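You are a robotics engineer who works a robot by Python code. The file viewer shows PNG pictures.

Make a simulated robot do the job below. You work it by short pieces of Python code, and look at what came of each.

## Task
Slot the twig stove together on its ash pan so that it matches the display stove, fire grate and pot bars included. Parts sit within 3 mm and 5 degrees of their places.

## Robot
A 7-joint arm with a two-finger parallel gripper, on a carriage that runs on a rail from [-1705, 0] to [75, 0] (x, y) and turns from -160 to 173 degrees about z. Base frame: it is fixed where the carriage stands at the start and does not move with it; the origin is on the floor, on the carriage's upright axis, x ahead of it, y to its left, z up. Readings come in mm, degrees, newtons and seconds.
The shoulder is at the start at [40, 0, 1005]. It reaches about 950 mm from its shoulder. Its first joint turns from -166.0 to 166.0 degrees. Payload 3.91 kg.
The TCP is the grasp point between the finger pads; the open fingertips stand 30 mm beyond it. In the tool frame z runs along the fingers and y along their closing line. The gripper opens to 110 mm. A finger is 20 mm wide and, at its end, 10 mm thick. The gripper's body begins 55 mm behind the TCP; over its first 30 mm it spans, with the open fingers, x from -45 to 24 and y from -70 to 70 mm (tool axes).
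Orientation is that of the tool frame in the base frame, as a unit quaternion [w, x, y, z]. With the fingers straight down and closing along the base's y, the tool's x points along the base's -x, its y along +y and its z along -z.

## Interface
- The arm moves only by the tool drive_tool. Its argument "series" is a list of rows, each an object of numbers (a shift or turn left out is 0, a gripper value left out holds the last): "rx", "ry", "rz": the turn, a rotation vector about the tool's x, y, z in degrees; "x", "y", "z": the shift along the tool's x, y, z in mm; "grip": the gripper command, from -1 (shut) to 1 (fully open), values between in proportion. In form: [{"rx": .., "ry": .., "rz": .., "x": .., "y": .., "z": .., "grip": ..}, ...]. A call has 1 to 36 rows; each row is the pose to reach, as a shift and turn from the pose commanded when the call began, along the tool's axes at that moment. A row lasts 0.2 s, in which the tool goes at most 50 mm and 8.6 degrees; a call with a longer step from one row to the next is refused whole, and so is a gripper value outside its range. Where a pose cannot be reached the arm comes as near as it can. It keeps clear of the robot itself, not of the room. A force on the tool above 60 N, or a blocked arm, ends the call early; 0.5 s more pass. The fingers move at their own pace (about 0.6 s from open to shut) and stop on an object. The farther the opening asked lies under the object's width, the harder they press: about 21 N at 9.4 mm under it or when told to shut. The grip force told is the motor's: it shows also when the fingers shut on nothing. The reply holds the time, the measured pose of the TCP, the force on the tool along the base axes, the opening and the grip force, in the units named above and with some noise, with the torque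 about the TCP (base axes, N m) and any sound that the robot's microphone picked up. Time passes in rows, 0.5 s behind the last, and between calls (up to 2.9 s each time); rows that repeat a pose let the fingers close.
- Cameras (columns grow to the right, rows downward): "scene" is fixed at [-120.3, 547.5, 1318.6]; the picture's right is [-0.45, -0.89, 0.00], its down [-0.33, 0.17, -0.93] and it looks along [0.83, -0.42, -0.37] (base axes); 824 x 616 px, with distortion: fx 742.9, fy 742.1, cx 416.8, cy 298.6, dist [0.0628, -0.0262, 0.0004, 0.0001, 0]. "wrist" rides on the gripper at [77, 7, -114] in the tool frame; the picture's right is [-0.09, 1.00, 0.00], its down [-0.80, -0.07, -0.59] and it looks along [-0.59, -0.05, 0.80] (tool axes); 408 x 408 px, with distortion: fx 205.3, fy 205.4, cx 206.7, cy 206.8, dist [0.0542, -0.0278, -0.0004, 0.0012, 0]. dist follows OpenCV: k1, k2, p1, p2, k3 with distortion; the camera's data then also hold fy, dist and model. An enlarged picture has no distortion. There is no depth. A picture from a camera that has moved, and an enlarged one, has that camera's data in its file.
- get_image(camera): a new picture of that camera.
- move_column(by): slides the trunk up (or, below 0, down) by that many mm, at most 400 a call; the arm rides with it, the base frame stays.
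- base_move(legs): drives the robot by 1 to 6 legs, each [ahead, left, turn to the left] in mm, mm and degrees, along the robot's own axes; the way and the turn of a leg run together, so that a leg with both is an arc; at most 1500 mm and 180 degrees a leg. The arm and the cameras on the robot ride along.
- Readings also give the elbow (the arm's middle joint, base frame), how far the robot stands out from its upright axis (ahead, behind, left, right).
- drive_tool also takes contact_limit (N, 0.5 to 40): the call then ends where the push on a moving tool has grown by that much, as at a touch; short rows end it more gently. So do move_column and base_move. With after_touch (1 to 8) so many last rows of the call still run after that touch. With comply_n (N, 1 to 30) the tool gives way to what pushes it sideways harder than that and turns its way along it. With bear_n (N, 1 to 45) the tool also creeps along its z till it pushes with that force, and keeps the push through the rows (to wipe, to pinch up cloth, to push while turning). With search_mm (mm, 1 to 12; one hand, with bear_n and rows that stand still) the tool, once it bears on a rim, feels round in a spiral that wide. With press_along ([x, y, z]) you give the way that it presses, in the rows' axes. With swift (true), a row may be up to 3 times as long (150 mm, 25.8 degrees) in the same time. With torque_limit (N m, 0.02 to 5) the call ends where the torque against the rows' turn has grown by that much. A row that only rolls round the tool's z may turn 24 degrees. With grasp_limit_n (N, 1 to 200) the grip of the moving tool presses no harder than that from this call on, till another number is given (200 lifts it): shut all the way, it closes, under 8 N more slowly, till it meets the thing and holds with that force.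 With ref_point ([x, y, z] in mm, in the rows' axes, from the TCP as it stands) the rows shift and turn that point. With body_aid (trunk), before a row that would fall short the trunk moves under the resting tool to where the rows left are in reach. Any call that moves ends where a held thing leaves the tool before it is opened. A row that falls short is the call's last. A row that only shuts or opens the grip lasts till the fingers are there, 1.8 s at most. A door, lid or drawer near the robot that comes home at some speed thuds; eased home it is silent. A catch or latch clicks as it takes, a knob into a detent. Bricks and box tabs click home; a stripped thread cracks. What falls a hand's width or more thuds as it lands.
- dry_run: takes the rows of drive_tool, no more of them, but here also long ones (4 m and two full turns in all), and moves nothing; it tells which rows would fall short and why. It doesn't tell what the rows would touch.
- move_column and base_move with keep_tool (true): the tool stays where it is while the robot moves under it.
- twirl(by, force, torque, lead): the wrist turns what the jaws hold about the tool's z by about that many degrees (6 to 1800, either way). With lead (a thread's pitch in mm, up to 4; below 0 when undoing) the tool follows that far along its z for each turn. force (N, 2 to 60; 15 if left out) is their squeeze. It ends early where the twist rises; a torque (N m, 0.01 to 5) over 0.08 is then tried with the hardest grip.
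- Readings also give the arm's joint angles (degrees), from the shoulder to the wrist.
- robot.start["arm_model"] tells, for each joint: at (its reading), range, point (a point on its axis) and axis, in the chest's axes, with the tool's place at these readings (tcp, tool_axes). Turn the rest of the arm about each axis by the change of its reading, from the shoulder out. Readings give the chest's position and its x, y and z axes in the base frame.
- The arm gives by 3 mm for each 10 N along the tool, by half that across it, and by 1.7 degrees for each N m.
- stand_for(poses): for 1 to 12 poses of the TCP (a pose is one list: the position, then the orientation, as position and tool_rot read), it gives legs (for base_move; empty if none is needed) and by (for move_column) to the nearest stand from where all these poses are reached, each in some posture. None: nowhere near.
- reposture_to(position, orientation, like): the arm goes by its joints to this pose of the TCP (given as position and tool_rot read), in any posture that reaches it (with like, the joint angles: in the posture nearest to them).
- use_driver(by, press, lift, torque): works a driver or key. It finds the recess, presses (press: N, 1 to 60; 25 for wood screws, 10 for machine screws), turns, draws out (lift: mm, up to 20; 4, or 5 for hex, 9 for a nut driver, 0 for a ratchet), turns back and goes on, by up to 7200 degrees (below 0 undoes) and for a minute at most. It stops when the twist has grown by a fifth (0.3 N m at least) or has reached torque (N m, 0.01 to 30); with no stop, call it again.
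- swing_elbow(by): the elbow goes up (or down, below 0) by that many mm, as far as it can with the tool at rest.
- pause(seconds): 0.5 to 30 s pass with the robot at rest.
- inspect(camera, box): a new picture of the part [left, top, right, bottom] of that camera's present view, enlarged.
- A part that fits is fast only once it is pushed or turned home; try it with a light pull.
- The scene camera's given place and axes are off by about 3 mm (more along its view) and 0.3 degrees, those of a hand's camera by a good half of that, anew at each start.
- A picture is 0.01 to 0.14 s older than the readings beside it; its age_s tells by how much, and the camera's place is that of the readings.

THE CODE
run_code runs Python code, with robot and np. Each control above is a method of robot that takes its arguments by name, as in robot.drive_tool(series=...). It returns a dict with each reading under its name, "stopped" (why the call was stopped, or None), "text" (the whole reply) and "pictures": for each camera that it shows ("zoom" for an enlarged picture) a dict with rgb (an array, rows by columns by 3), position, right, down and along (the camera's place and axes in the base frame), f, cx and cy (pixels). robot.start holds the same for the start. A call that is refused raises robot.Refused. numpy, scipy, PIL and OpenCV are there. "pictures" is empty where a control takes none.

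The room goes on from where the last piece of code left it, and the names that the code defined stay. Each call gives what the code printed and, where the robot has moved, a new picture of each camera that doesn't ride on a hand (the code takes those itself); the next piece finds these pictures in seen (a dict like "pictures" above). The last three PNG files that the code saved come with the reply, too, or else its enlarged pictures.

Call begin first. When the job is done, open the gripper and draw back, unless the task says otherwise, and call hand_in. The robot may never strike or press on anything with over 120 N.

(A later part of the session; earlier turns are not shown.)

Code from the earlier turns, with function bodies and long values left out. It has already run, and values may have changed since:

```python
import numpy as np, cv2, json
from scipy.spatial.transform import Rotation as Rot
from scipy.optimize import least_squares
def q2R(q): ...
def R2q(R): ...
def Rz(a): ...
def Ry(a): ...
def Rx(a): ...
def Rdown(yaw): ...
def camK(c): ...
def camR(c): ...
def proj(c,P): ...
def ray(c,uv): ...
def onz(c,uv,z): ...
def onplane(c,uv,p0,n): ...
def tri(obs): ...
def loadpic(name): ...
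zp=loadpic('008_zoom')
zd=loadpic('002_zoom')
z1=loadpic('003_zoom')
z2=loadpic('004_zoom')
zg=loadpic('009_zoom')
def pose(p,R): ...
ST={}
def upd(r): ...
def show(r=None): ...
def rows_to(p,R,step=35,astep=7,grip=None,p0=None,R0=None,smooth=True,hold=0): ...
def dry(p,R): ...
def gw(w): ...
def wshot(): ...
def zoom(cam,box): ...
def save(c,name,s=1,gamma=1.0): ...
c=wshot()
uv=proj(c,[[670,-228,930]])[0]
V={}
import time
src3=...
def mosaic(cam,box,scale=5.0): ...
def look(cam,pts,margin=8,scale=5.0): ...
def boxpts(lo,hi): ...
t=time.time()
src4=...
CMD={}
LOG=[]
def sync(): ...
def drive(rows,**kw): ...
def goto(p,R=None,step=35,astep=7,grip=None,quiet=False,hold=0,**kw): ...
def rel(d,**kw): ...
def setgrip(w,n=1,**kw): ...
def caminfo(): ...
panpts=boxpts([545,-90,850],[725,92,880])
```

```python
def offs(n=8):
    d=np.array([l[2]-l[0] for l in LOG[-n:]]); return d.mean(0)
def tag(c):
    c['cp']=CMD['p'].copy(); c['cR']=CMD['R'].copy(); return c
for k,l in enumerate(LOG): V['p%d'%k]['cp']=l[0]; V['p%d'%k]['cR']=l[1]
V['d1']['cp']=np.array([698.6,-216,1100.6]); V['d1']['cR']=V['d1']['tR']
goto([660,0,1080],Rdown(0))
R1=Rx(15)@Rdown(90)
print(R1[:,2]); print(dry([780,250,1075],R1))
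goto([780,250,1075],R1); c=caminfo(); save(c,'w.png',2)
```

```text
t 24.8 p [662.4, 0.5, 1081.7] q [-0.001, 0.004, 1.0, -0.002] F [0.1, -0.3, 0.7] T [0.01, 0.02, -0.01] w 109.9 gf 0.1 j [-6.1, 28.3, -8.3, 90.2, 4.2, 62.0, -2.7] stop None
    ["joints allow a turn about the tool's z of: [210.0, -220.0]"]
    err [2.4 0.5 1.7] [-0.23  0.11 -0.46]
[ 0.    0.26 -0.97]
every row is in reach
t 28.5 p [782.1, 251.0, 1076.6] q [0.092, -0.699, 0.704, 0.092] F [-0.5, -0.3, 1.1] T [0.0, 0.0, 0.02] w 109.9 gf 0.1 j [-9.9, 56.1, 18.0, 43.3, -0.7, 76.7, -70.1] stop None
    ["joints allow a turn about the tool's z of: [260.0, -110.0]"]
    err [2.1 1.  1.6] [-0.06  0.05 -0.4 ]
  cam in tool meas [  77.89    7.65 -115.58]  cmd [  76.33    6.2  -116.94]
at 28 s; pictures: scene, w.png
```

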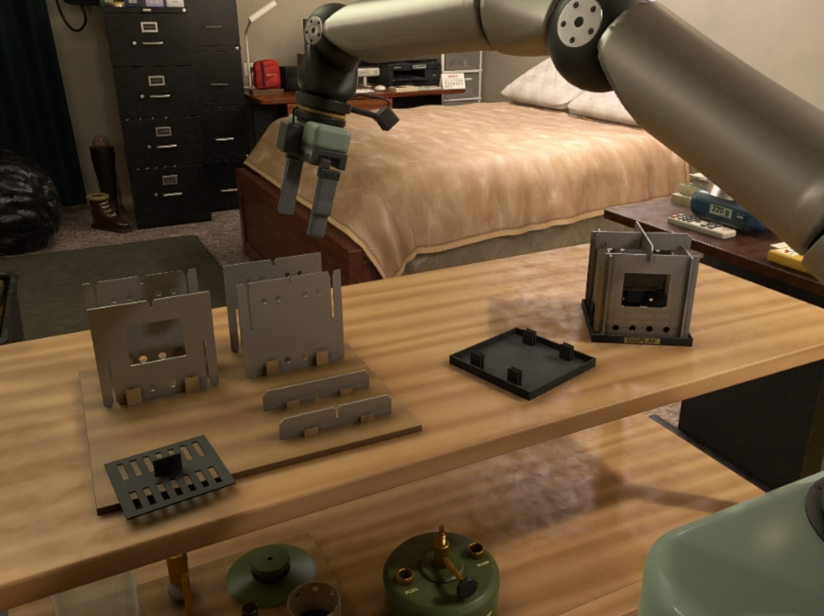

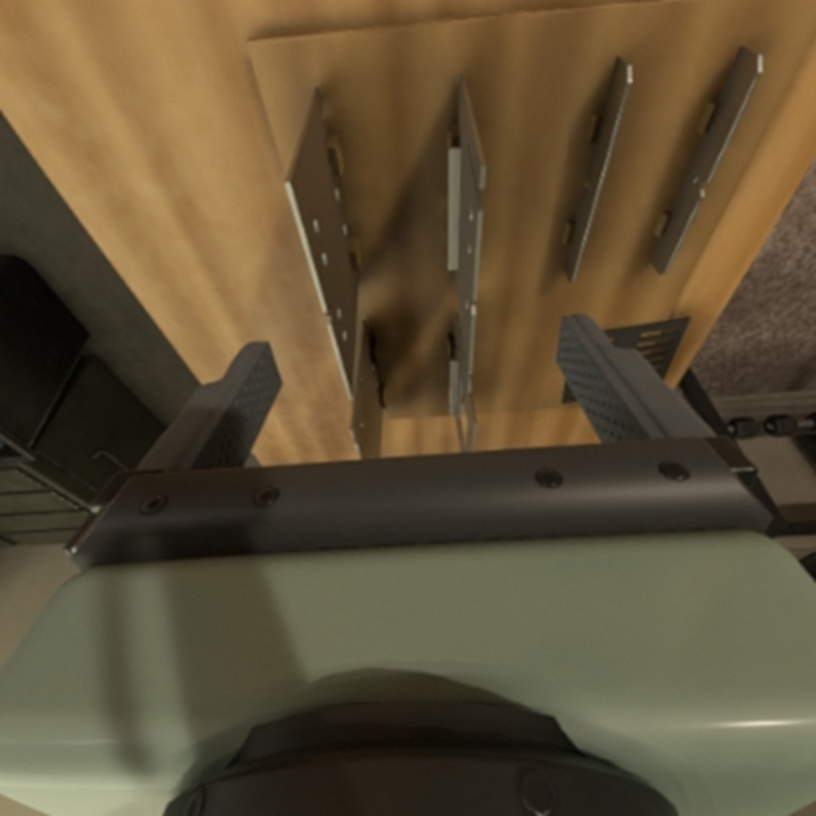

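```python
V['r0']=tag(mosaic('wrist',[115,10,395,235],4)); save(V['r0'],'a.png',1,0.7)
R1=Rx(15)@Rdown(90)
goto([700,385,1075],R1); c=caminfo()
V['r1']=tag(mosaic('wrist',[40,0,380,235],4)); save(V['r1'],'b.png',1,0.7)
```

```text
t 30.5 p [703.2, 386.1, 1074.9] q [0.093, -0.698, 0.704, 0.091] F [-0.6, 0.0, -0.5] T [0.01, 0.01, -0.02] w 109.9 gf 0.0 j [-21.5, 51.3, 18.1, 52.9, -1.5, 69.0, -57.1] stop None
    ["joints allow a turn about the tool's z of: [250.0, -130.0]"]
    err [ 3.2  1.1 -0.1] [-0.05 -0.1  -0.5 ]
  cam in tool meas [  77.33    7.23 -114.55]  cmd [  76.14    5.1  -114.2 ]
at 31 s; pictures: scene, a.png, b.png
```

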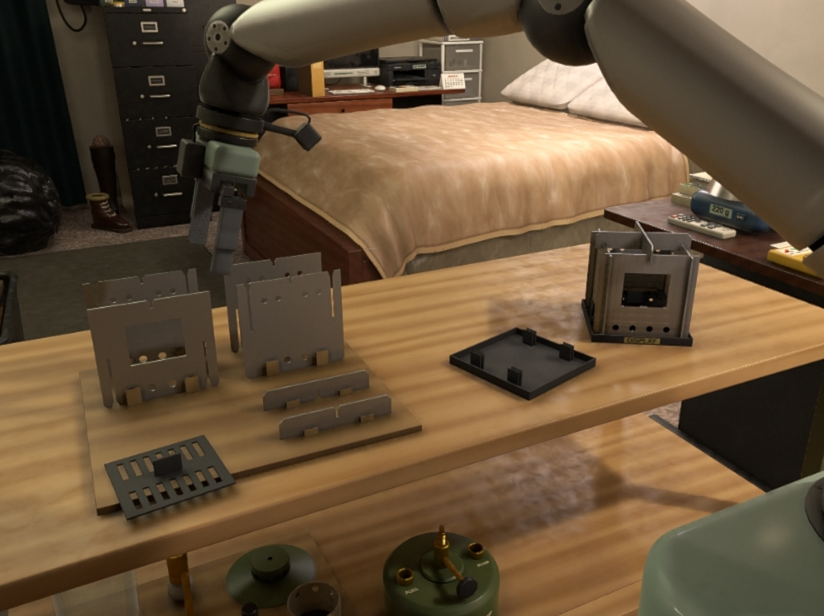

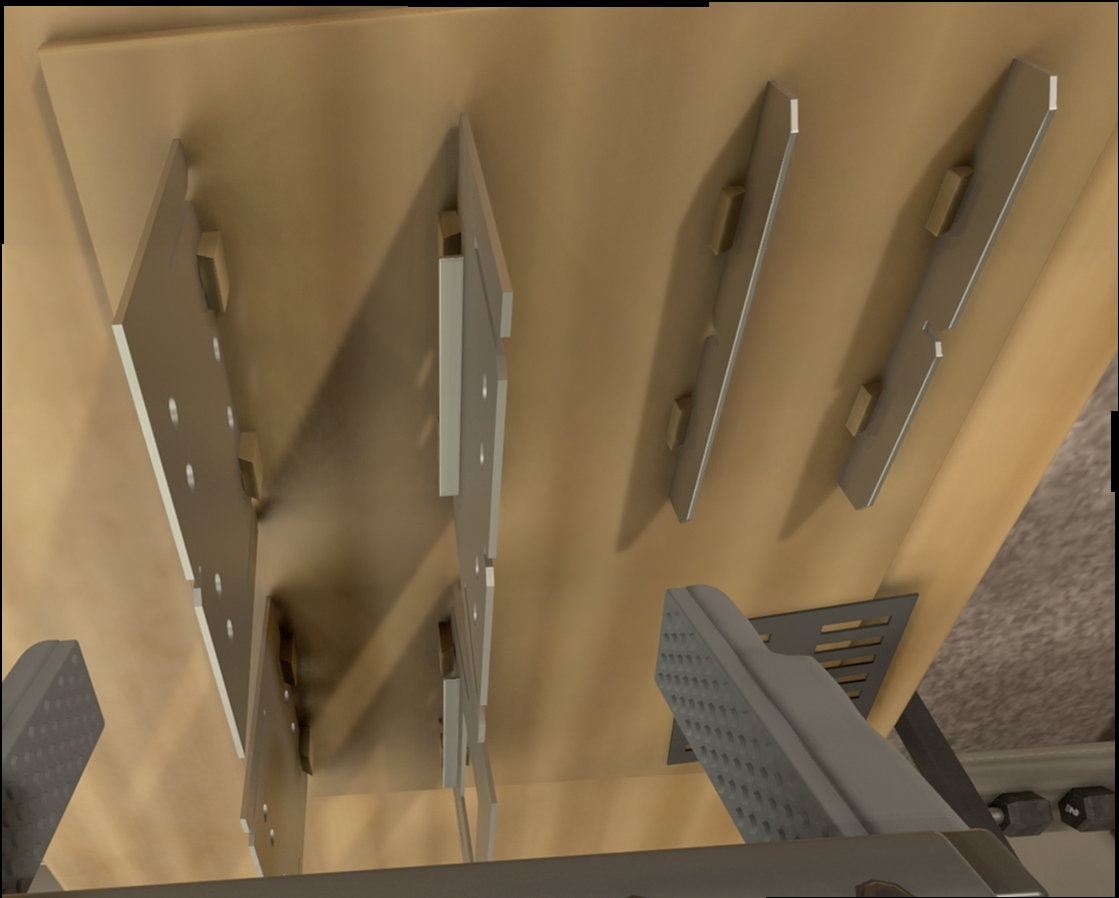

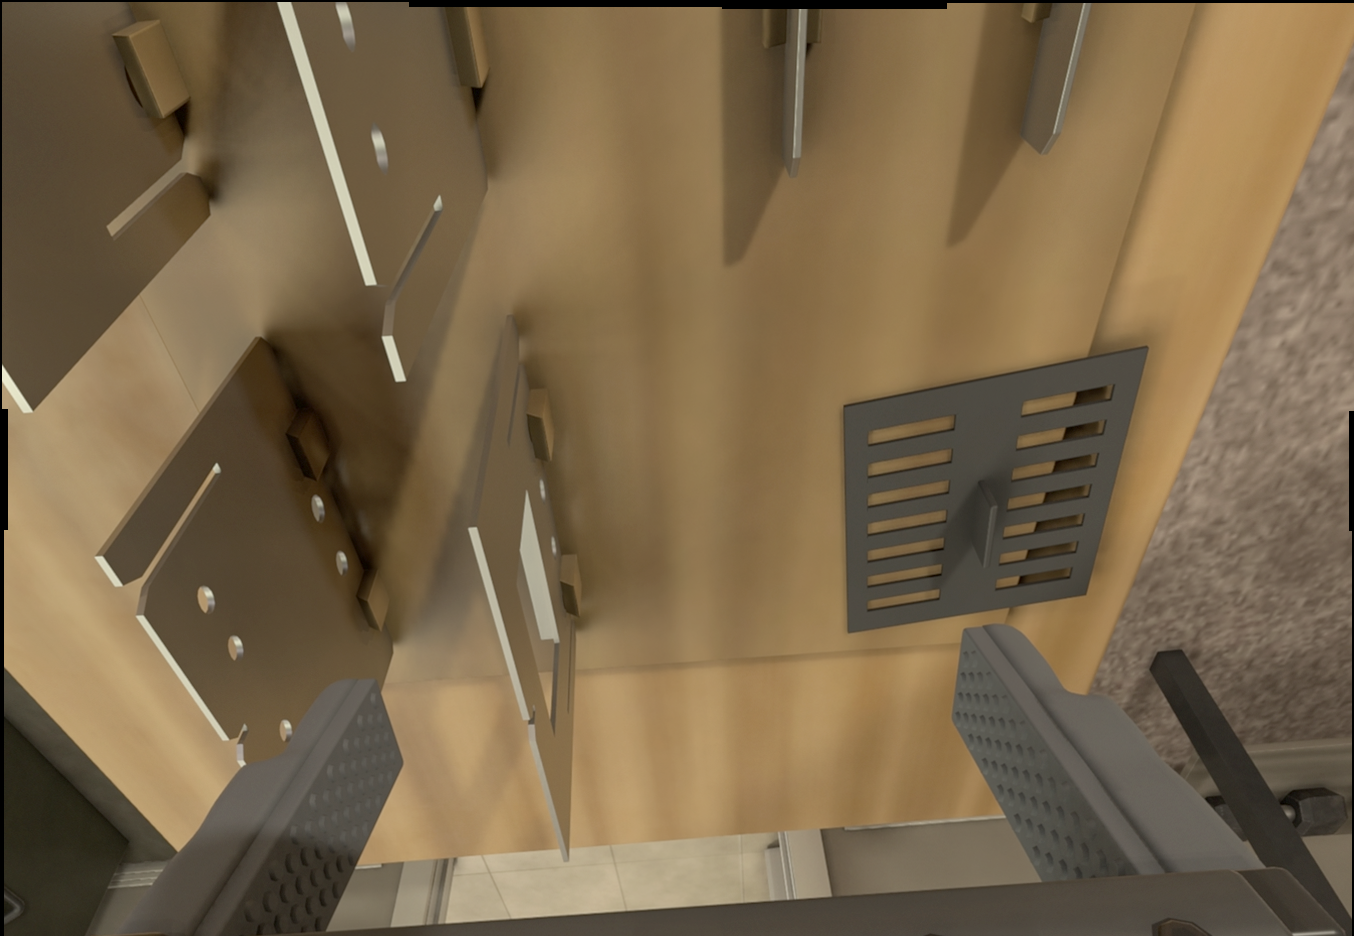

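```python
V['zp']=zp;V['z1']=z1;V['z2']=z2;V['zg']=zg;V['zd']=zd
for k in ['zp','z1','z2','zg','zd']: V[k]['cam']='scene'
OBS={
'A':{'p0':(84,113),'p2':(303,590),'zp':(756,320)},
'B':{'p1':(659,449),'p2':(87,158),'zp':(437,485)},
'C':{'p0':(668,421),'p1':(295,588),'zp':(47,307)},
'D':{'p0':(300,564),'p1':(92,154),'p2':(662,452),'zp':(372,171)},
'backR':{'r0':(123,324),'z2':(443,38)},
'backL':{'r0':(244,756),'r1':(33,410),'z2':(159,77)},
's1R':{'r0':(512,292),'z2':(499,87)},
's1L':{'r0':(484,741),'r1':(405,380),'z2':(199,132)},
'doorR':{'r1':(478,528),'z1':(593,175)},
'doorL':{'r1':(569,860),'z1':(183,238)},
's2R':{'r1':(103,556),'z1':(547,98)},
'g1':{'r1':(843,406),'zg':(580,128)},
'g2':{'r1':(1148,346),'zg':(744,371),'r0':(918,593)},
'g3':{'r1':(1087,594),'zg':(196,551)},
'g4':{'r1':(848,632),'zg':(80,274),'r0':(668,764)},
'dfL':{'d1':(849,443),'zd':(245,204)},
'dfR':{'d1':(184,6),'zd':(620,215)},
'dbL':{'d1':(574,877),'zd':(209,120)},
}
wv=[k for k in V if V[k].get('cam')=='wrist']
for k in wv:
    c=V[k]; print(k,Rot.from_matrix(camR(c)@c['tR']).as_rotvec(degrees=True),Rot.from_matrix(camR(c)@c['cR']).as_rotvec(degrees=True))
M0=Rot.from_matrix(np.array([camR(V[k])@V[k]['tR'] for k in wv])).mean().as_matrix()
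t0=np.mean([V[k]['tR'].T@(V[k]['position']-V[k]['tp']) for k in wv],0); print(t0)
CAL=dict(wt=np.zeros(3),wr=np.zeros(3),st=np.zeros(3),sr=np.zeros(3))
def fix(c,cal=None,d=None):
    cal=cal or CAL; o=dict(c)
    if c['cam']=='scene':
        o['position']=np.array([-120.3,547.5,1318.6])+cal['st']; Rm=Rot.from_rotvec(cal['sr'],degrees=True).as_matrix()@camR(c)
    else:
        tp,tR=c['tp'],c['tR']
        if d is not None: tp=tp+d[:3]; tR=Rot.from_rotvec(d[3:],degrees=True).as_matrix()@tR
        o['position']=tp+tR@(t0+cal['wt']); Rm=Rot.from_rotvec(cal['wr'],degrees=True).as_matrix()@M0@tR.T
    o['right'],o['down'],o['along']=Rm
    return o
def BA(OBS,sp=0.6,sr=0.08):
    names=list(OBS); views=sorted({v for n in names for v in OBS[n] if V[v]['cam']=='wrist'})
    P0=np.array([tri([(fix(V[v]),uv) for v,uv in OBS[n].items()])[0] for n in names])
    def unpack(x):
        cal=dict(wt=x[0:3],wr=x[3:6],st=x[6:9],sr=x[9:12]); D=x[12:12+6*len(views)].reshape(-1,6); P=x[12+6*len(views):].reshape(-1,3); return cal,D,P
    def res(x,ret=False):
        cal,D,P=unpack(x); cams={}
        out=[];det={}
        for n,p in zip(names,P):
            for v,uv in OBS[n].items():
                if v not in cams: cams[v]=fix(V[v],cal,D[views.index(v)] if v in views else None)
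                c=cams[v]; X=camR(c)@(p-c['position']); e=np.array([c['f']*X[0]/X[2]+c['cx'],c['f']*X[1]/X[2]+c['cy']])-uv
                det[n,v]=e; out+=list(e/1.2)
        if ret: return det
        return np.r_[out,cal['wt']/1.5,cal['wr']/0.2,cal['st']/3.5,cal['sr']/0.3,(D/np.r_[[sp]*3,[sr]*3]).ravel()]
    s=least_squares(res,np.r_[np.zeros(12+6*len(views)),P0.ravel()])
    cal,D,P=unpack(s.x); sd=np.sqrt(np.diag(np.linalg.inv(s.jac.T@s.jac)))
    print('cost',2*s.cost,'dof',len(s.fun)-len(s.x)); print(cal,sd[:12])
    for v,d in zip(views,D): print(v,d)
    det=res(s.x,True); print({k:np.round(e,1) for k,e in det.items() if np.abs(e).max()>1.5})
    for n,p,q in zip(names,P,unpack(sd)[2]): print(n,p,q)
    return cal,dict(zip(views,D)),dict(zip(names,P))
CAL,DV,PT=BA(OBS)
```

```text
d1 [ 27.57  30.14 -91.64] [ 27.57  30.14 -91.64]
p0 [ 27.49  30.35 -91.6 ] [ 27.51  30.32 -91.49]
p1 [ 27.7   30.14 -91.47] [ 27.68  30.31 -91.59]
p2 [ 27.85  30.1  -91.31] [ 27.67  30.05 -91.57]
p3 [ 27.43  30.23 -91.53] [ 27.27  30.43 -91.82]
r0 [ 27.7   30.14 -91.37] [ 27.53  30.26 -91.75]
r1 [ 27.69  30.   -91.61] [ 27.4   30.28 -91.98]
[  77.26    6.84 -115.36]
cost 11.948906864045853 dof 36
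{'wt': array([-0.19,  0.8 , -0.29]), 'wr': array([ 0.15,  0.1 , -0.1 ]), 'st': array([-1.39,  1.07, -2.41]), 'sr': array([-0.09, -0.18, -0.04])} [0.74 0.84 1.42 0.12 0.13 0.14 2.28 1.98 2.42 0.15 0.12 0.1 ]
d1 [ 0.49  0.49 -0.04  0.02 -0.02 -0.01]
p0 [ 0.02 -0.47  0.13 -0.03 -0.   -0.03]
p1 [-0.28 -0.36  0.09 -0.02  0.01  0.  ]
p2 [-0.18  0.21 -0.09  0.01  0.02  0.03]
r0 [ 0.09 -0.21 -0.22 -0.    0.   -0.02]
r1 [-0.1   0.31  0.21  0.03  0.01 -0.  ]
{}
A [585.15 -87.56 862.  ] [0.52 0.58 1.88]
B [546.71  48.51 862.18] [0.54 0.48 1.8 ]
C [682.71  86.92 862.18] [0.57 0.47 1.9 ]
D [720.84 -49.33 862.04] [0.6  0.52 2.05]
backR [826.45 216.19 987.91] [0.87 0.74 1.85]
backL [830.54 351.69 988.2 ] [0.86 0.89 1.74]
s1R [747.54 218.34 988.13] [0.72 0.71 1.72]
s1L [751.39 353.84 988.42] [0.71 0.85 1.68]
doorR [745.88 388.62 988.09] [0.77 0.93 1.7 ]
doorL [749.86 524.29 987.78] [0.94 1.2  1.71]
s2R [837.78 386.   988.01] [1.02 0.99 1.82]
g1 [637.15 431.64 859.21] [0.8  0.93 1.82]
g2 [531.81 422.08 858.85] [0.86 0.92 1.77]
g3 [522.03 527.41 859.16] [1.05 1.09 1.81]
g4 [627.45 536.74 859.19] [0.91 1.13 1.85]
dfL [ 658.9  -143.04  982.86] [0.71 0.66 1.75]
dfR [ 585.84 -257.49  983.03] [0.73 0.79 1.79]
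dbL [ 751.91 -202.39  982.51] [0.93 0.8  1.92]
at 31 s; pictures: none, as the robot has not moved
```

```python
def F(k): return fix(V[k],CAL,DV.get(k))
# pan frame
A_,B_,C_,D_=[PT[k] for k in 'ABCD']
pc=(A_+B_+C_+D_)/4; u=((C_-B_)+(D_-A_))/2; v=((B_-A_)+(C_-D_))/2
print(pc,np.linalg.norm(u),np.linalg.norm(v),np.degrees(np.arctan2(u[1],u[0])),np.degrees(np.arctan2(-v[0],v[1])))
def ortho(c,o,ex,ey,rx,ry,s=6,gamma=0.6,grid=10):
    xs=np.arange(rx[0],rx[1],1/s); ys=np.arange(ry[1],ry[0],-1/s)
    X,Y=np.meshgrid(xs,ys); P=np.array(o)+X[...,None]*np.array(ex)+Y[...,None]*np.array(ey)
    Xc=(P-c['position'])@camR(c).T
    uv=Xc[...,:2]/Xc[...,2:]*c['f']+[c['cx'],c['cy']]
    im=cv2.remap(c['rgb'],uv[...,0].astype(np.float32),uv[...,1].astype(np.float32),cv2.INTER_CUBIC)
    im=(255*(im/255.)**gamma).astype(np.uint8)
    if grid:
        for gx in np.arange(np.ceil(rx[0]/grid)*grid,rx[1],grid):
            px=int(round((gx-rx[0])*s)); cv2.line(im,(px,0),(px,6),(255,0,0),1); cv2.putText(im,'%g'%gx,(px-10,18),0,0.35,(255,0,0),1)
            for gy in np.arange(np.ceil(ry[0]/grid)*grid,ry[1],grid):
                py=int(round((ry[1]-gy)*s)); cv2.circle(im,(px,py),1,(0,255,255),-1)
        for gy in np.arange(np.ceil(ry[0]/grid)*grid,ry[1],grid):
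            py=int(round((ry[1]-gy)*s)); cv2.line(im,(0,py),(6,py),(255,0,0),1); cv2.putText(im,'%g'%gy,(8,py+4),0,0.35,(255,0,0),1)
    return im
EZ=np.array([0,0,1.])
def plateview(c,a,b,**kw):
    o=(a+b)/2; e=(b-a); e[2]=0; e/=np.linalg.norm(e); return ortho(c,o,e,EZ,(-75,75),(-140,8),**kw)
save(plateview(F('z2'),PT['s1L'],PT['s1R']),'a.png')
save(plateview(F('z1'),PT['doorL'],PT['doorR']),'b.png')
o=(PT['dfL']+PT['dfR'])/2; e=PT['dfR']-PT['dfL']; e[2]=0; print(np.linalg.norm(e)); e/=np.linalg.norm(e); n=np.cross(EZ,e)
save(ortho(F('d1'),o+n*56,e,n,(-75,75),(-75,75)),'c.png')
```

```text
[633.85  -0.37 862.1 ] 141.14704851357124 141.44621698389707 15.752821719243771 15.704618363962602
135.78263572092794
at 31 s; pictures: a.png, b.png, c.png
```

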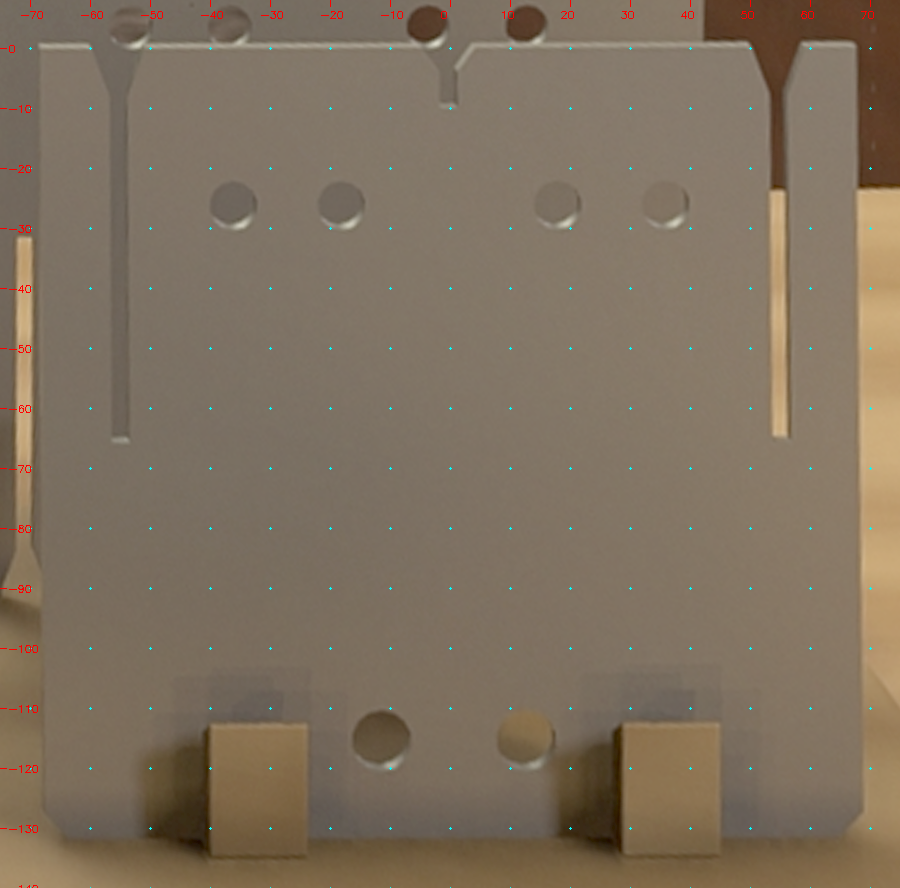

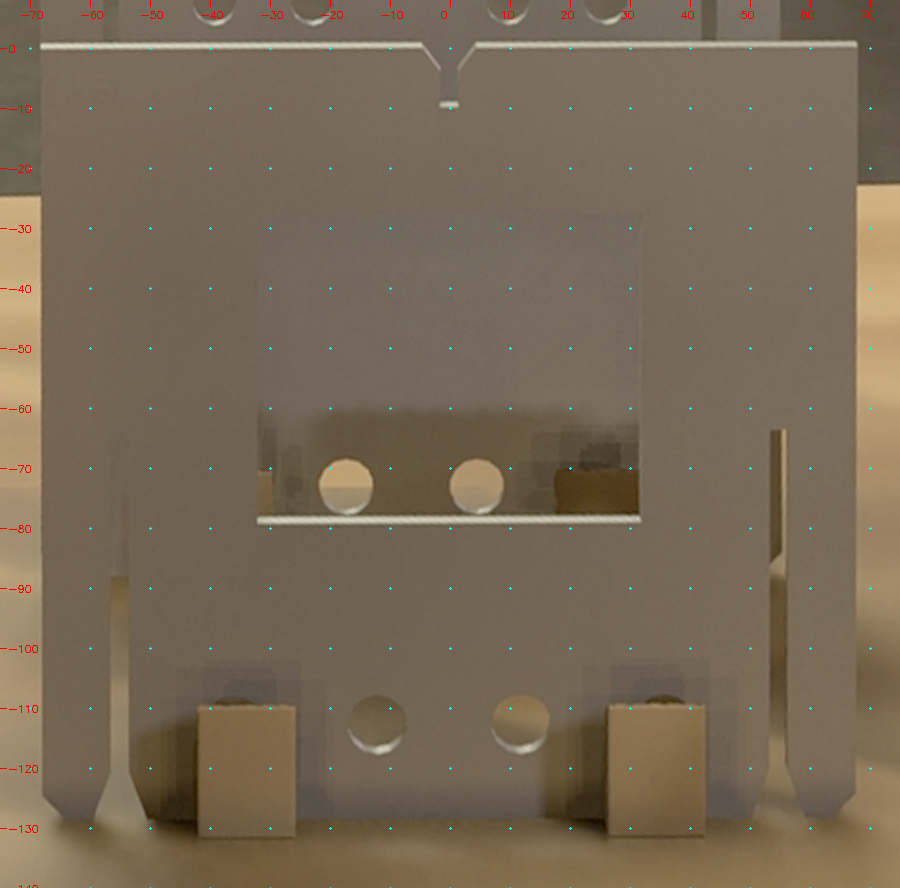

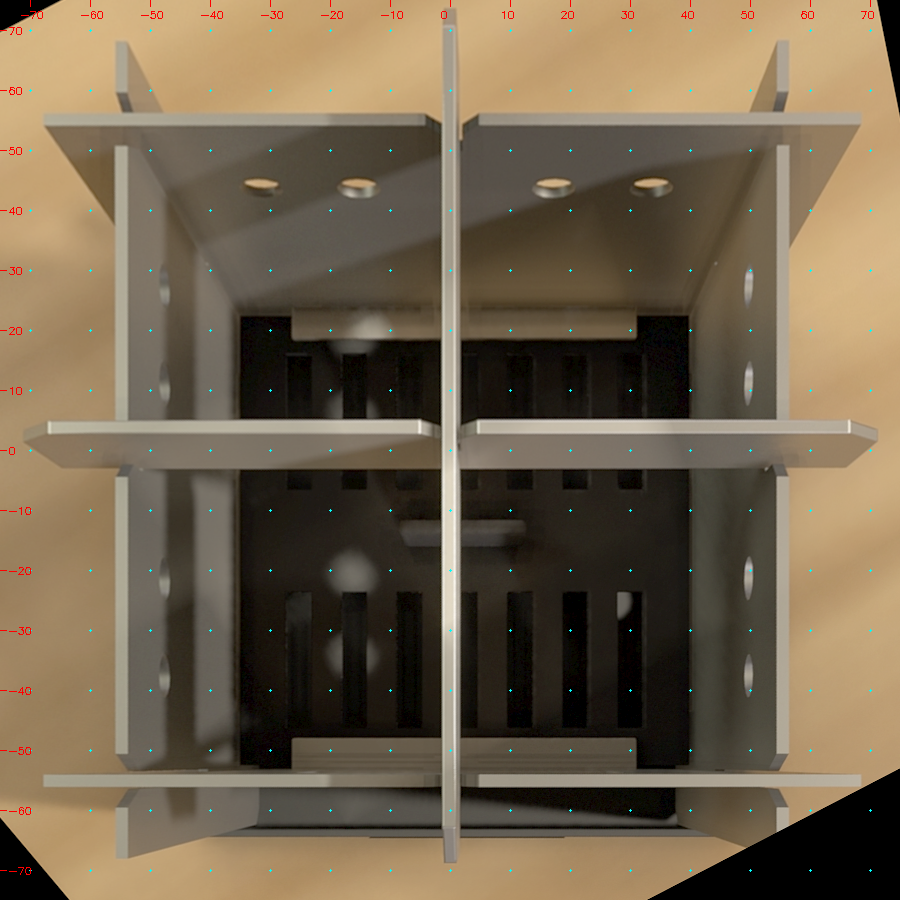

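```python
pyaw=15.73; U=Rz(pyaw)[:,0]; W=Rz(pyaw)[:,1]
def panf(P): P=np.atleast_2d(P); return np.c_[(P-pc)@U,(P-pc)@W,P[:,2]]
# clip tips: scene zoom vs wrist
print(panf(tri([(F('zp'),(328,371)),(F('p1'),(577,461)),(F('p2'),(185,157))])[0]))
ims=[]
for k in ['p0','p1','p2','p3']:
    ims.append(ortho(F(k),[pc[0],pc[1],875],U,W,(-75,75),(-75,75),s=4,gamma=0.5))
save(np.vstack([np.hstack(ims[:2]),np.hstack(ims[2:])]),'a.png')
# bars
b1=tri([(F('r0'),(797,131)),(F('z2'),(571,381))]); b1l=tri([(F('r1'),(801,158)),(F('z2'),(287,441))])
b2=tri([(F('r0'),(1056,108)),(F('z2'),(635,454))]); b2l=tri([(F('r1'),(1061,134)),(F('z2'),(334,521))])
print(b1,b1l,b2,b2l)
def barview(c,a,b):
    o=(a+b)/2; e=(b-a); e[2]=0; e/=np.linalg.norm(e); return ortho(c,o,e,EZ,(-75,75),(-35,8))
save(np.vstack([barview(F('z2'),b1l[0],b1[0]),barview(F('z2'),b2l[0],b2[0])]),'b.png')
print(tri([(F('r1'),(996,505)),(F('zg'),(462,222))]),tri([(F('r1'),(991,565)),(F('zg'),(325,261))]))
```

```text
[[-36.97  61.78 878.63]]
(array([654.55, 226.19, 884.12]), array([0.19, 0.19])) (array([657.95, 350.69, 884.15]), array([0.1, 0.1])) (array([584.2 , 228.28, 883.82]), array([0.13, 0.13])) (array([588.16, 352.72, 884.27]), array([0.27, 0.27]))
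(array([580.02, 465.86, 878.6 ]), array([0.02, 0.02])) (array([576.71, 492.78, 879.28]), array([0.41, 0.41]))
at 31 s; pictures: a.png, b.png
```

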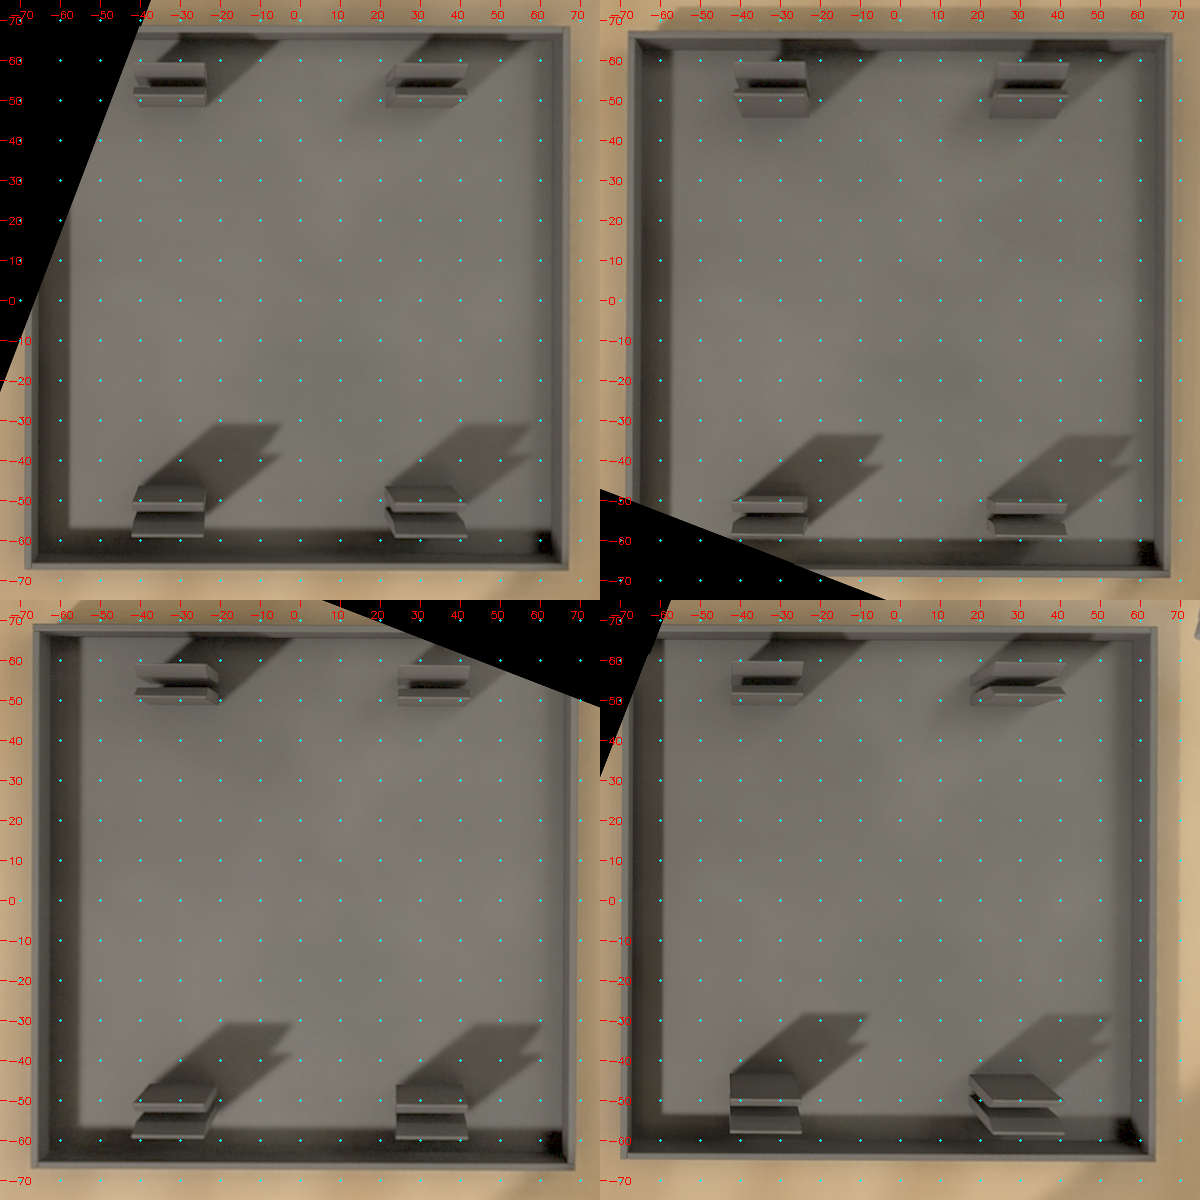

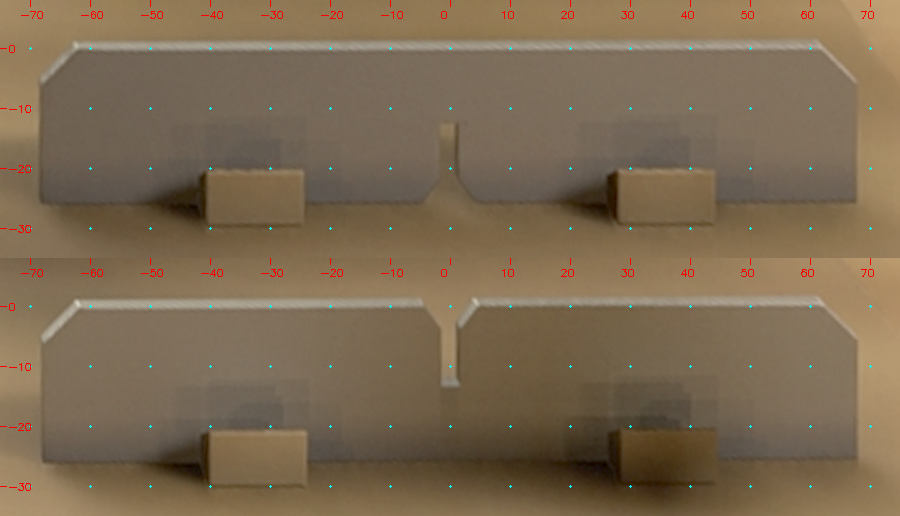

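```python
def blend(a=0.5):
    CMD['p']=CMD['p']+a*(ST['p']-CMD['p'])
    CMD['R']=Rot.from_rotvec(a*Rot.from_matrix(ST['R']@CMD['R'].T).as_rotvec()).as_matrix()@CMD['R']
def go(p,R=None,a=0.6,**kw):
    R=GOAL['R'] if R is None else R
    r=goto(p,R,**kw); blend(a); GOAL['p']=np.array(p,float); GOAL['R']=R; return r
GOAL={'p':ST['p'].copy(),'R':ST['R'].copy()}
blend(0.8)
go([700,280,1100],Rdown(0),grip=gw(30))
S1c=np.array([750.4,286.06,988.2]); RS1=Rdown(-91.63)
go(S1c+[0,0,60],RS1)
go(S1c+[0,0,42],RS1,a=0.4)
c=tag(mosaic('wrist',[130,20,290,235],4)); V['h1']=c
def draw(c,segs=(),pts=(),gamma=0.7,col=(255,0,0)):
    im=(255*(c['rgb']/255.)**gamma).astype(np.uint8).copy()
    for a,b in segs:
        uv=proj(c,[a,b])*16
        if np.abs(uv).max()<1e6: cv2.line(im,tuple(int(x) for x in uv[0]),tuple(int(x) for x in uv[1]),col,1,cv2.LINE_AA,4)
    for p in pts:
        uv=proj(c,[p])[0]*16; cv2.circle(im,tuple(int(x) for x in uv),40,(0,255,255),1,cv2.LINE_AA,4)
    return im
save(draw(fix(c),pts=[PT['s1L'],PT['s1R'],PT['backR'],S1c]),'a.png')
```

```text
t 34.1 p [700.8, 278.9, 1102.4] q [0.0, -0.002, 1.0, 0.001] F [0.4, 0.6, -0.7] T [0.02, 0.02, -0.03] w 30.3 gf 0.0 j [-28.1, 43.8, -5.2, 59.9, 3.8, 76.4, 23.3] stop None
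    ["joints allow a turn about the tool's z of: [170.0, -210.0]"]
    err [ 0.8 -1.1  2.4] [0.11 0.   0.23]
t 37.9 p [750.5, 285.7, 1047.6] q [-0.002, 0.716, 0.698, -0.001] F [0.3, 0.0, 0.6] T [-0.01, 0.02, -0.05] w 30.3 gf 0.1 j [-32.0, 57.5, -21.0, 44.8, 17.9, 80.3, 108.6] stop None
    ["joints allow a turn about the tool's z of: [70.0, -300.0]"]
    err [ 0.1  -0.36 -0.6 ] [0.08 0.24 0.17]
t 38.5 p [751.2, 286.6, 1031.4] q [0.0, 0.718, 0.696, -0.001] F [0.6, -0.4, 0.7] T [-0.01, 0.0, -0.02] w 30.3 gf 0.1 j [-32.4, 58.1, -21.0, 46.4, 17.9, 78.0, 108.8] stop None
    ["joints allow a turn about the tool's z of: [70.0, -300.0]"]
    err [0.8  0.54 1.2 ] [-0.08  0.08 -0.15]
at 38 s; pictures: scene, a.png
```

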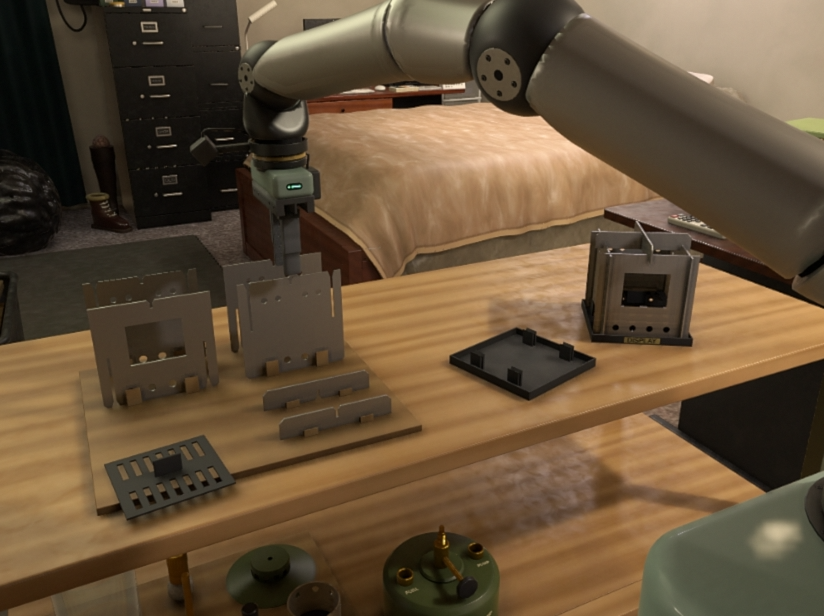

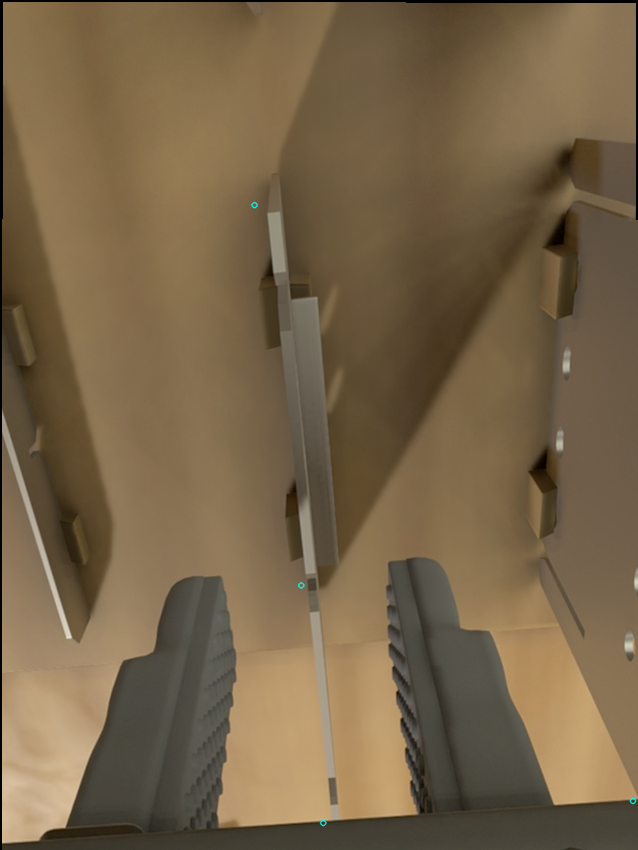

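```python
FING=[('h1',30.3,0,-1,(221,577)),('h1',30.3,0,1,(389,561)),
('r0',109.9,0,-1,(77,641)),('r0',109.9,0,1,(667,589)),('r0',109.9,1,-1,(105,724)),('r0',109.9,1,1,(655,681)),
('r1',109.9,0,-1,(376,679)),('r1',109.9,0,1,(963,628)),('r1',109.9,1,-1,(403,763)),('r1',109.9,1,1,(952,718))]
OBS['s1L']['h1']=(268,212)
OBS['A']['p3']=None; del OBS['A']['p3']
def BA(OBS,sp=0.8,sr=0.12,verbose=True):
    names=list(OBS); views=sorted({v for n in names for v in OBS[n] if V[v]['cam']=='wrist'})
    P0=np.array([tri([(fix(V[v]),uv) for v,uv in OBS[n].items()])[0] for n in names])
    def unpack(x):
        cal=dict(wt=x[0:3],wr=x[3:6],st=x[6:9],sr=x[9:12],fg=x[12:17]); D=x[17:17+6*len(views)].reshape(-1,6); P=x[17+6*len(views):].reshape(-1,3); return cal,D,P
    def pp(c,p):
        X=camR(c)@(p-c['position']); return np.array([c['f']*X[0]/X[2]+c['cx'],c['f']*X[1]/X[2]+c['cy']])
    def res(x,ret=False):
        cal,D,P=unpack(x); cams={}
        out=[];det={}
        for n,p in zip(names,P):
            for v,uv in OBS[n].items():
                if v not in cams: cams[v]=fix(V[v],cal,D[views.index(v)] if v in views else None)
                e=pp(cams[v],p)-uv
                det[n,v]=e; out+=list(e/1.2)
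        g=cal['fg']
        for v,w,k,s,uv in FING:
            c=fix(V[v],cal); p=V[v]['tp']+V[v]['tR']@np.array([(10+g[0])*(1-2*k)+g[3],s*(w/2+g[1]),30+g[2]+g[4]*k])
            e=pp(c,p)-uv; det['fing',v,k,s]=e; out+=list(e/1.5)
        if ret: return det
        return np.r_[out,g/[1.5,1,0.8,0.3,0.5],cal['wt']/1.5,cal['wr']/0.2,cal['st']/3.5,cal['sr']/0.3,(D/np.r_[[sp]*3,[sr]*3]).ravel()]
    s=least_squares(res,np.r_[np.zeros(17+6*len(views)),P0.ravel()])
    cal,D,P=unpack(s.x); sd=np.sqrt(np.diag(np.linalg.inv(s.jac.T@s.jac)))
    print('cost',2*s.cost,'dof',len(s.fun)-len(s.x)); print(cal,sd[:17])
    for v,d in zip(views,D): print(v,d)
    det=res(s.x,True); print({k:np.round(e,1) for k,e in det.items() if np.abs(e).max()>1.5})
    if verbose:
        for n,p,q in zip(names,P,unpack(sd)[2]): print(n,p,q)
    return cal,dict(zip(views,D)),dict(zip(names,P))
CAL,DV,PT=BA(OBS)
print(V['h1']['position'],fix(V['h1'])['position'])
```

```text
cost 15.803451924507028 dof 58
{'wt': array([ 0.17, -0.47, -0.11]), 'wr': array([ 0.16,  0.02, -0.25]), 'st': array([-0.62,  1.49, -1.72]), 'sr': array([-0.04, -0.23, -0.06]), 'fg': array([-0.41,  0.93, -0.17,  0.05, -0.08])} [0.5  0.42 0.8  0.12 0.13 0.08 2.1  1.83 2.42 0.15 0.11 0.11 0.14 0.2  0.71 0.27 0.37]
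d1 [ 0.68  0.68 -0.11  0.03 -0.04 -0.01]
h1 [-0.24  0.43 -0.02  0.01  0.    0.01]
p0 [ 0.1  -0.33  0.17 -0.02 -0.01 -0.07]
p1 [-0.68 -0.4   0.17 -0.03  0.05  0.01]
p2 [ 0.05 -0.06 -0.05 -0.01  0.01  0.06]
r0 [ 0.1  -0.48 -0.38 -0.02 -0.   -0.04]
r1 [0.02 0.07 0.32 0.05 0.   0.  ]
{}
A [584.89 -87.64 861.89] [0.59 0.67 1.33]
B [546.64  48.43 862.11] [0.63 0.53 1.21]
C [682.82  86.62 861.93] [0.64 0.5  1.26]
D [720.71 -49.68 861.74] [0.69 0.59 1.45]
backR [827.24 215.6  987.48] [0.75 0.58 1.3 ]
backL [831.46 351.17 987.73] [0.72 0.67 1.19]
s1R [748.34 217.87 987.76] [0.61 0.56 1.18]
s1L [752.34 353.35 988.13] [0.51 0.57 1.11]
doorR [746.85 388.2  987.77] [0.62 0.7  1.18]
doorL [750.9  523.96 987.51] [0.81 0.94 1.22]
s2R [838.68 385.48 987.6 ] [0.91 0.75 1.29]
g1 [637.73 431.44 859.04] [0.82 0.76 1.27]
g2 [532.22 422.01 858.85] [0.9  0.77 1.25]
g3 [522.49 527.37 859.25] [1.08 0.9  1.34]
g4 [628.07 536.6  859.1 ] [0.94 0.91 1.34]
dfL [ 659.01 -143.47  982.54] [0.82 0.74 1.23]
dfR [ 585.78 -257.86  982.73] [0.84 0.88 1.35]
dbL [ 752.06 -202.99  982.07] [1.04 0.84 1.39]
[ 758.6  364.  1145.4] [ 760.15  363.96 1146.75]
at 38 s; pictures: none, as the robot has not moved
```

```python
print(onz(F('h1'),[[271,175],[278,174]],862), onz(F('r0'),[[460,114],[467,114],[175,140],[181,140]],862))
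print('back foot',onz(F('h1'),[[571,141]],862))
```

```text
[[748.54 353.27 862.  ]
 [750.55 353.25 862.  ]] [[746.8  217.79 862.  ]
 [744.75 218.   862.  ]
 [831.46 215.34 862.  ]
 [829.69 215.53 862.  ]]
back foot [[832.83 350.77 862.  ]]
at 38 s; pictures: none, as the robot has not moved
```

```python
def force(s=1.0):
    r=upd(robot.pause(seconds=s)); return np.array(r['mean force'])
print(force(2))
go([748.3,285.6,980],RS1,a=0.4,step=15,contact_limit=8)
F0=force(2); print(F0)
go([748.3,285.6,980],RS1,a=0.3)
setgrip(12); setgrip(0); print(force(1.5))
c=tag(mosaic('wrist',[160,20,260,235],4)); V['g1']=c; save(c,'a.png',1,0.7)
save(zoom('scene',[200,220,400,400]),'b.png')
```

```text
[-0.09 -0.04 -0.07]
t 43.0 p [747.5, 285.5, 980.0] q [0.0, 0.718, 0.696, -0.001] F [0.0, 0.1, 0.7] T [-0.03, 0.01, -0.02] w 30.3 gf 0.0 j [-33.7, 60.2, -22.5, 51.5, 20.3, 71.6, 107.1] stop None
    ["joints allow a turn about the tool's z of: [70.0, -300.0]"]
    err [-0.8 -0.1  0. ] [-0.08  0.08 -0.15]
[-0.02  0.1   0.02]
t 45.3 p [747.5, 285.5, 980.2] q [0.0, 0.718, 0.696, -0.001] F [0.2, -0.3, 0.7] T [-0.03, 0.02, -0.01] w 30.3 gf 0.1 j [-33.7, 60.2, -22.5, 51.5, 20.3, 71.6, 107.1] stop None
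    ["joints allow a turn about the tool's z of: [70.0, -300.0]"]
    err [-0.8 -0.1  0.2] [-0.08  0.08 -0.15]
t 45.9 p [747.5, 285.5, 980.2] q [0.0, 0.718, 0.696, -0.001] F [-0.07, -0.12, 0.22] T [-0.02, 0.0, -0.02] w 12.3 gf 0.1 j [-33.7, 60.2, -22.5, 51.5, 20.3, 71.6, 107.1] stop None
    ["joints allow a turn about the tool's z of: [70.0, -300.0]"]
t 46.5 p [747.3, 285.5, 980.2] q [-0.001, 0.718, 0.697, -0.001] F [-0.13, 0.14, -0.03] T [-0.01, 0.1, 0.04] w 1.9 gf 21.2 j [-33.7, 60.2, -22.4, 51.5, 20.3, 71.7, 107.1] stop None
    ["joints allow a turn about the tool's z of: [70.0, -300.0]"]
[-0.53 -0.2   0.14]
at 48 s; pictures: scene, a.png, b.png
```

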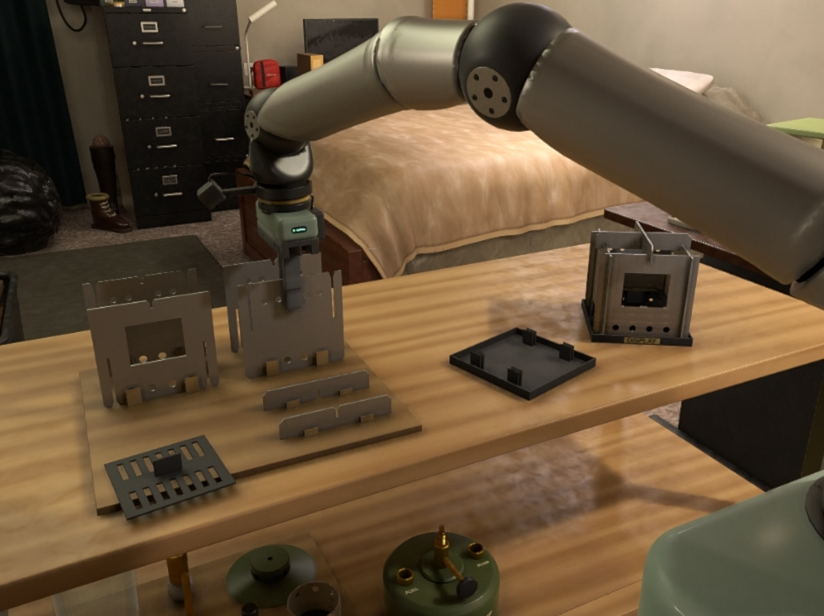

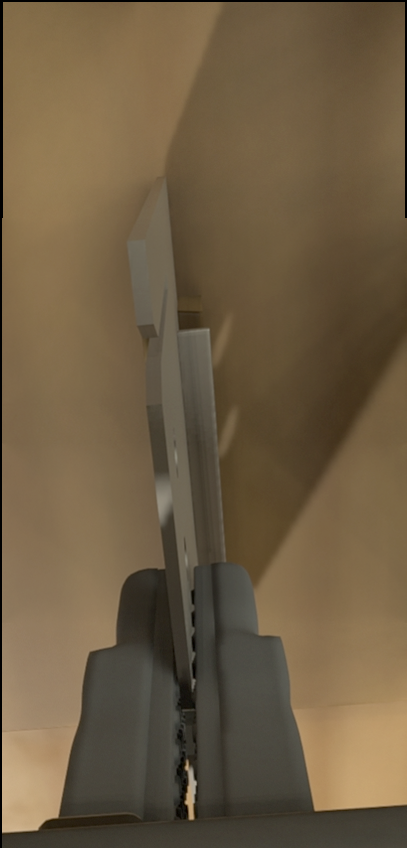

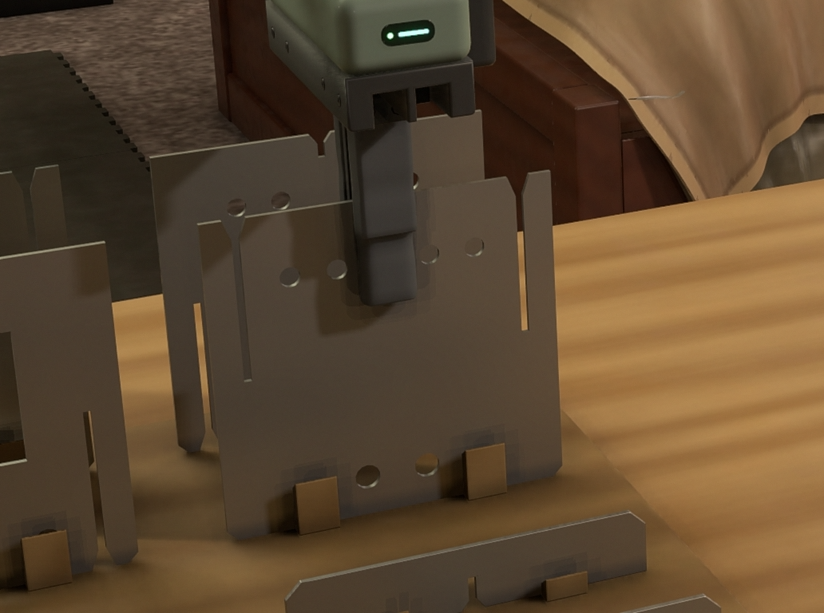

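```python
print('TCP at grasp',ST['p'])
goto(CMD['p']+[0,0,30],step=8,contact_limit=12); print(force(3))
goto(CMD['p']+[0,0,130],step=25); print(force(3), ST['r']['torque'])
c=tag(mosaic('wrist',[160,20,260,235],4)); V['g1b']=c
def tw(c,P): return c['tp']+np.atleast_2d(P)@c['tR'].T
def plate_in_tool(ztop=-8,xc=0,h=130):
    pts=np.array([[xc+68,1,ztop],[xc+68,-1,ztop],[xc+68,1,ztop+h-4],[xc+68,-1,ztop+h-4],[xc-68,1,ztop],[xc-68,-1,ztop],[xc-68,1,ztop+h-4],[xc-68,-1,ztop+h-4]],float); return pts
save(draw(fix(c),pts=tw(c,plate_in_tool())[:4]),'a.png')
uv=proj(fix(dict(seen['scene'],cam='scene')),[ST['p']+[0,0,-55]])[0]
c=tag(zoom('scene',[uv[0]-90,uv[1]-75,uv[0]+90,uv[1]+75])); V['s1']=c
save(draw(fix(c),pts=tw(c,plate_in_tool())[1::2]),'b.png')
```

```text
TCP at grasp [747.3 285.5 980.2]
t 49.9 p [749.1, 284.6, 1008.8] q [0.0, 0.718, 0.696, -0.001] F [-0.5, -0.8, -2.7] T [0.0, 0.01, 0.0] w 1.9 gf 21.1 j [-33.5, 58.7, -22.7, 49.5, 19.8, 74.9, 107.6] stop None
    ["joints allow a turn about the tool's z of: [70.0, -300.0]"]
    err [ 1.04 -0.97 -1.26] [-0.06  0.06 -0.11]
[-0.02 -0.12 -2.53]
t 55.2 p [748.3, 287.0, 1139.5] q [0.0, 0.718, 0.696, -0.001] F [0.0, 0.0, -2.6] T [0.02, -0.01, -0.03] w 1.9 gf 21.2 j [-30.1, 57.8, -22.7, 29.3, 19.0, 94.8, 111.0] stop None
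    ["joints allow a turn about the tool's z of: [60.0, -290.0]"]
    err [ 0.24  1.43 -0.56] [-0.06  0.06 -0.11]
[ 0.06 -0.09 -2.62] [0.0, 0.01, 0.04]
at 58 s; pictures: scene, a.png, b.png
```

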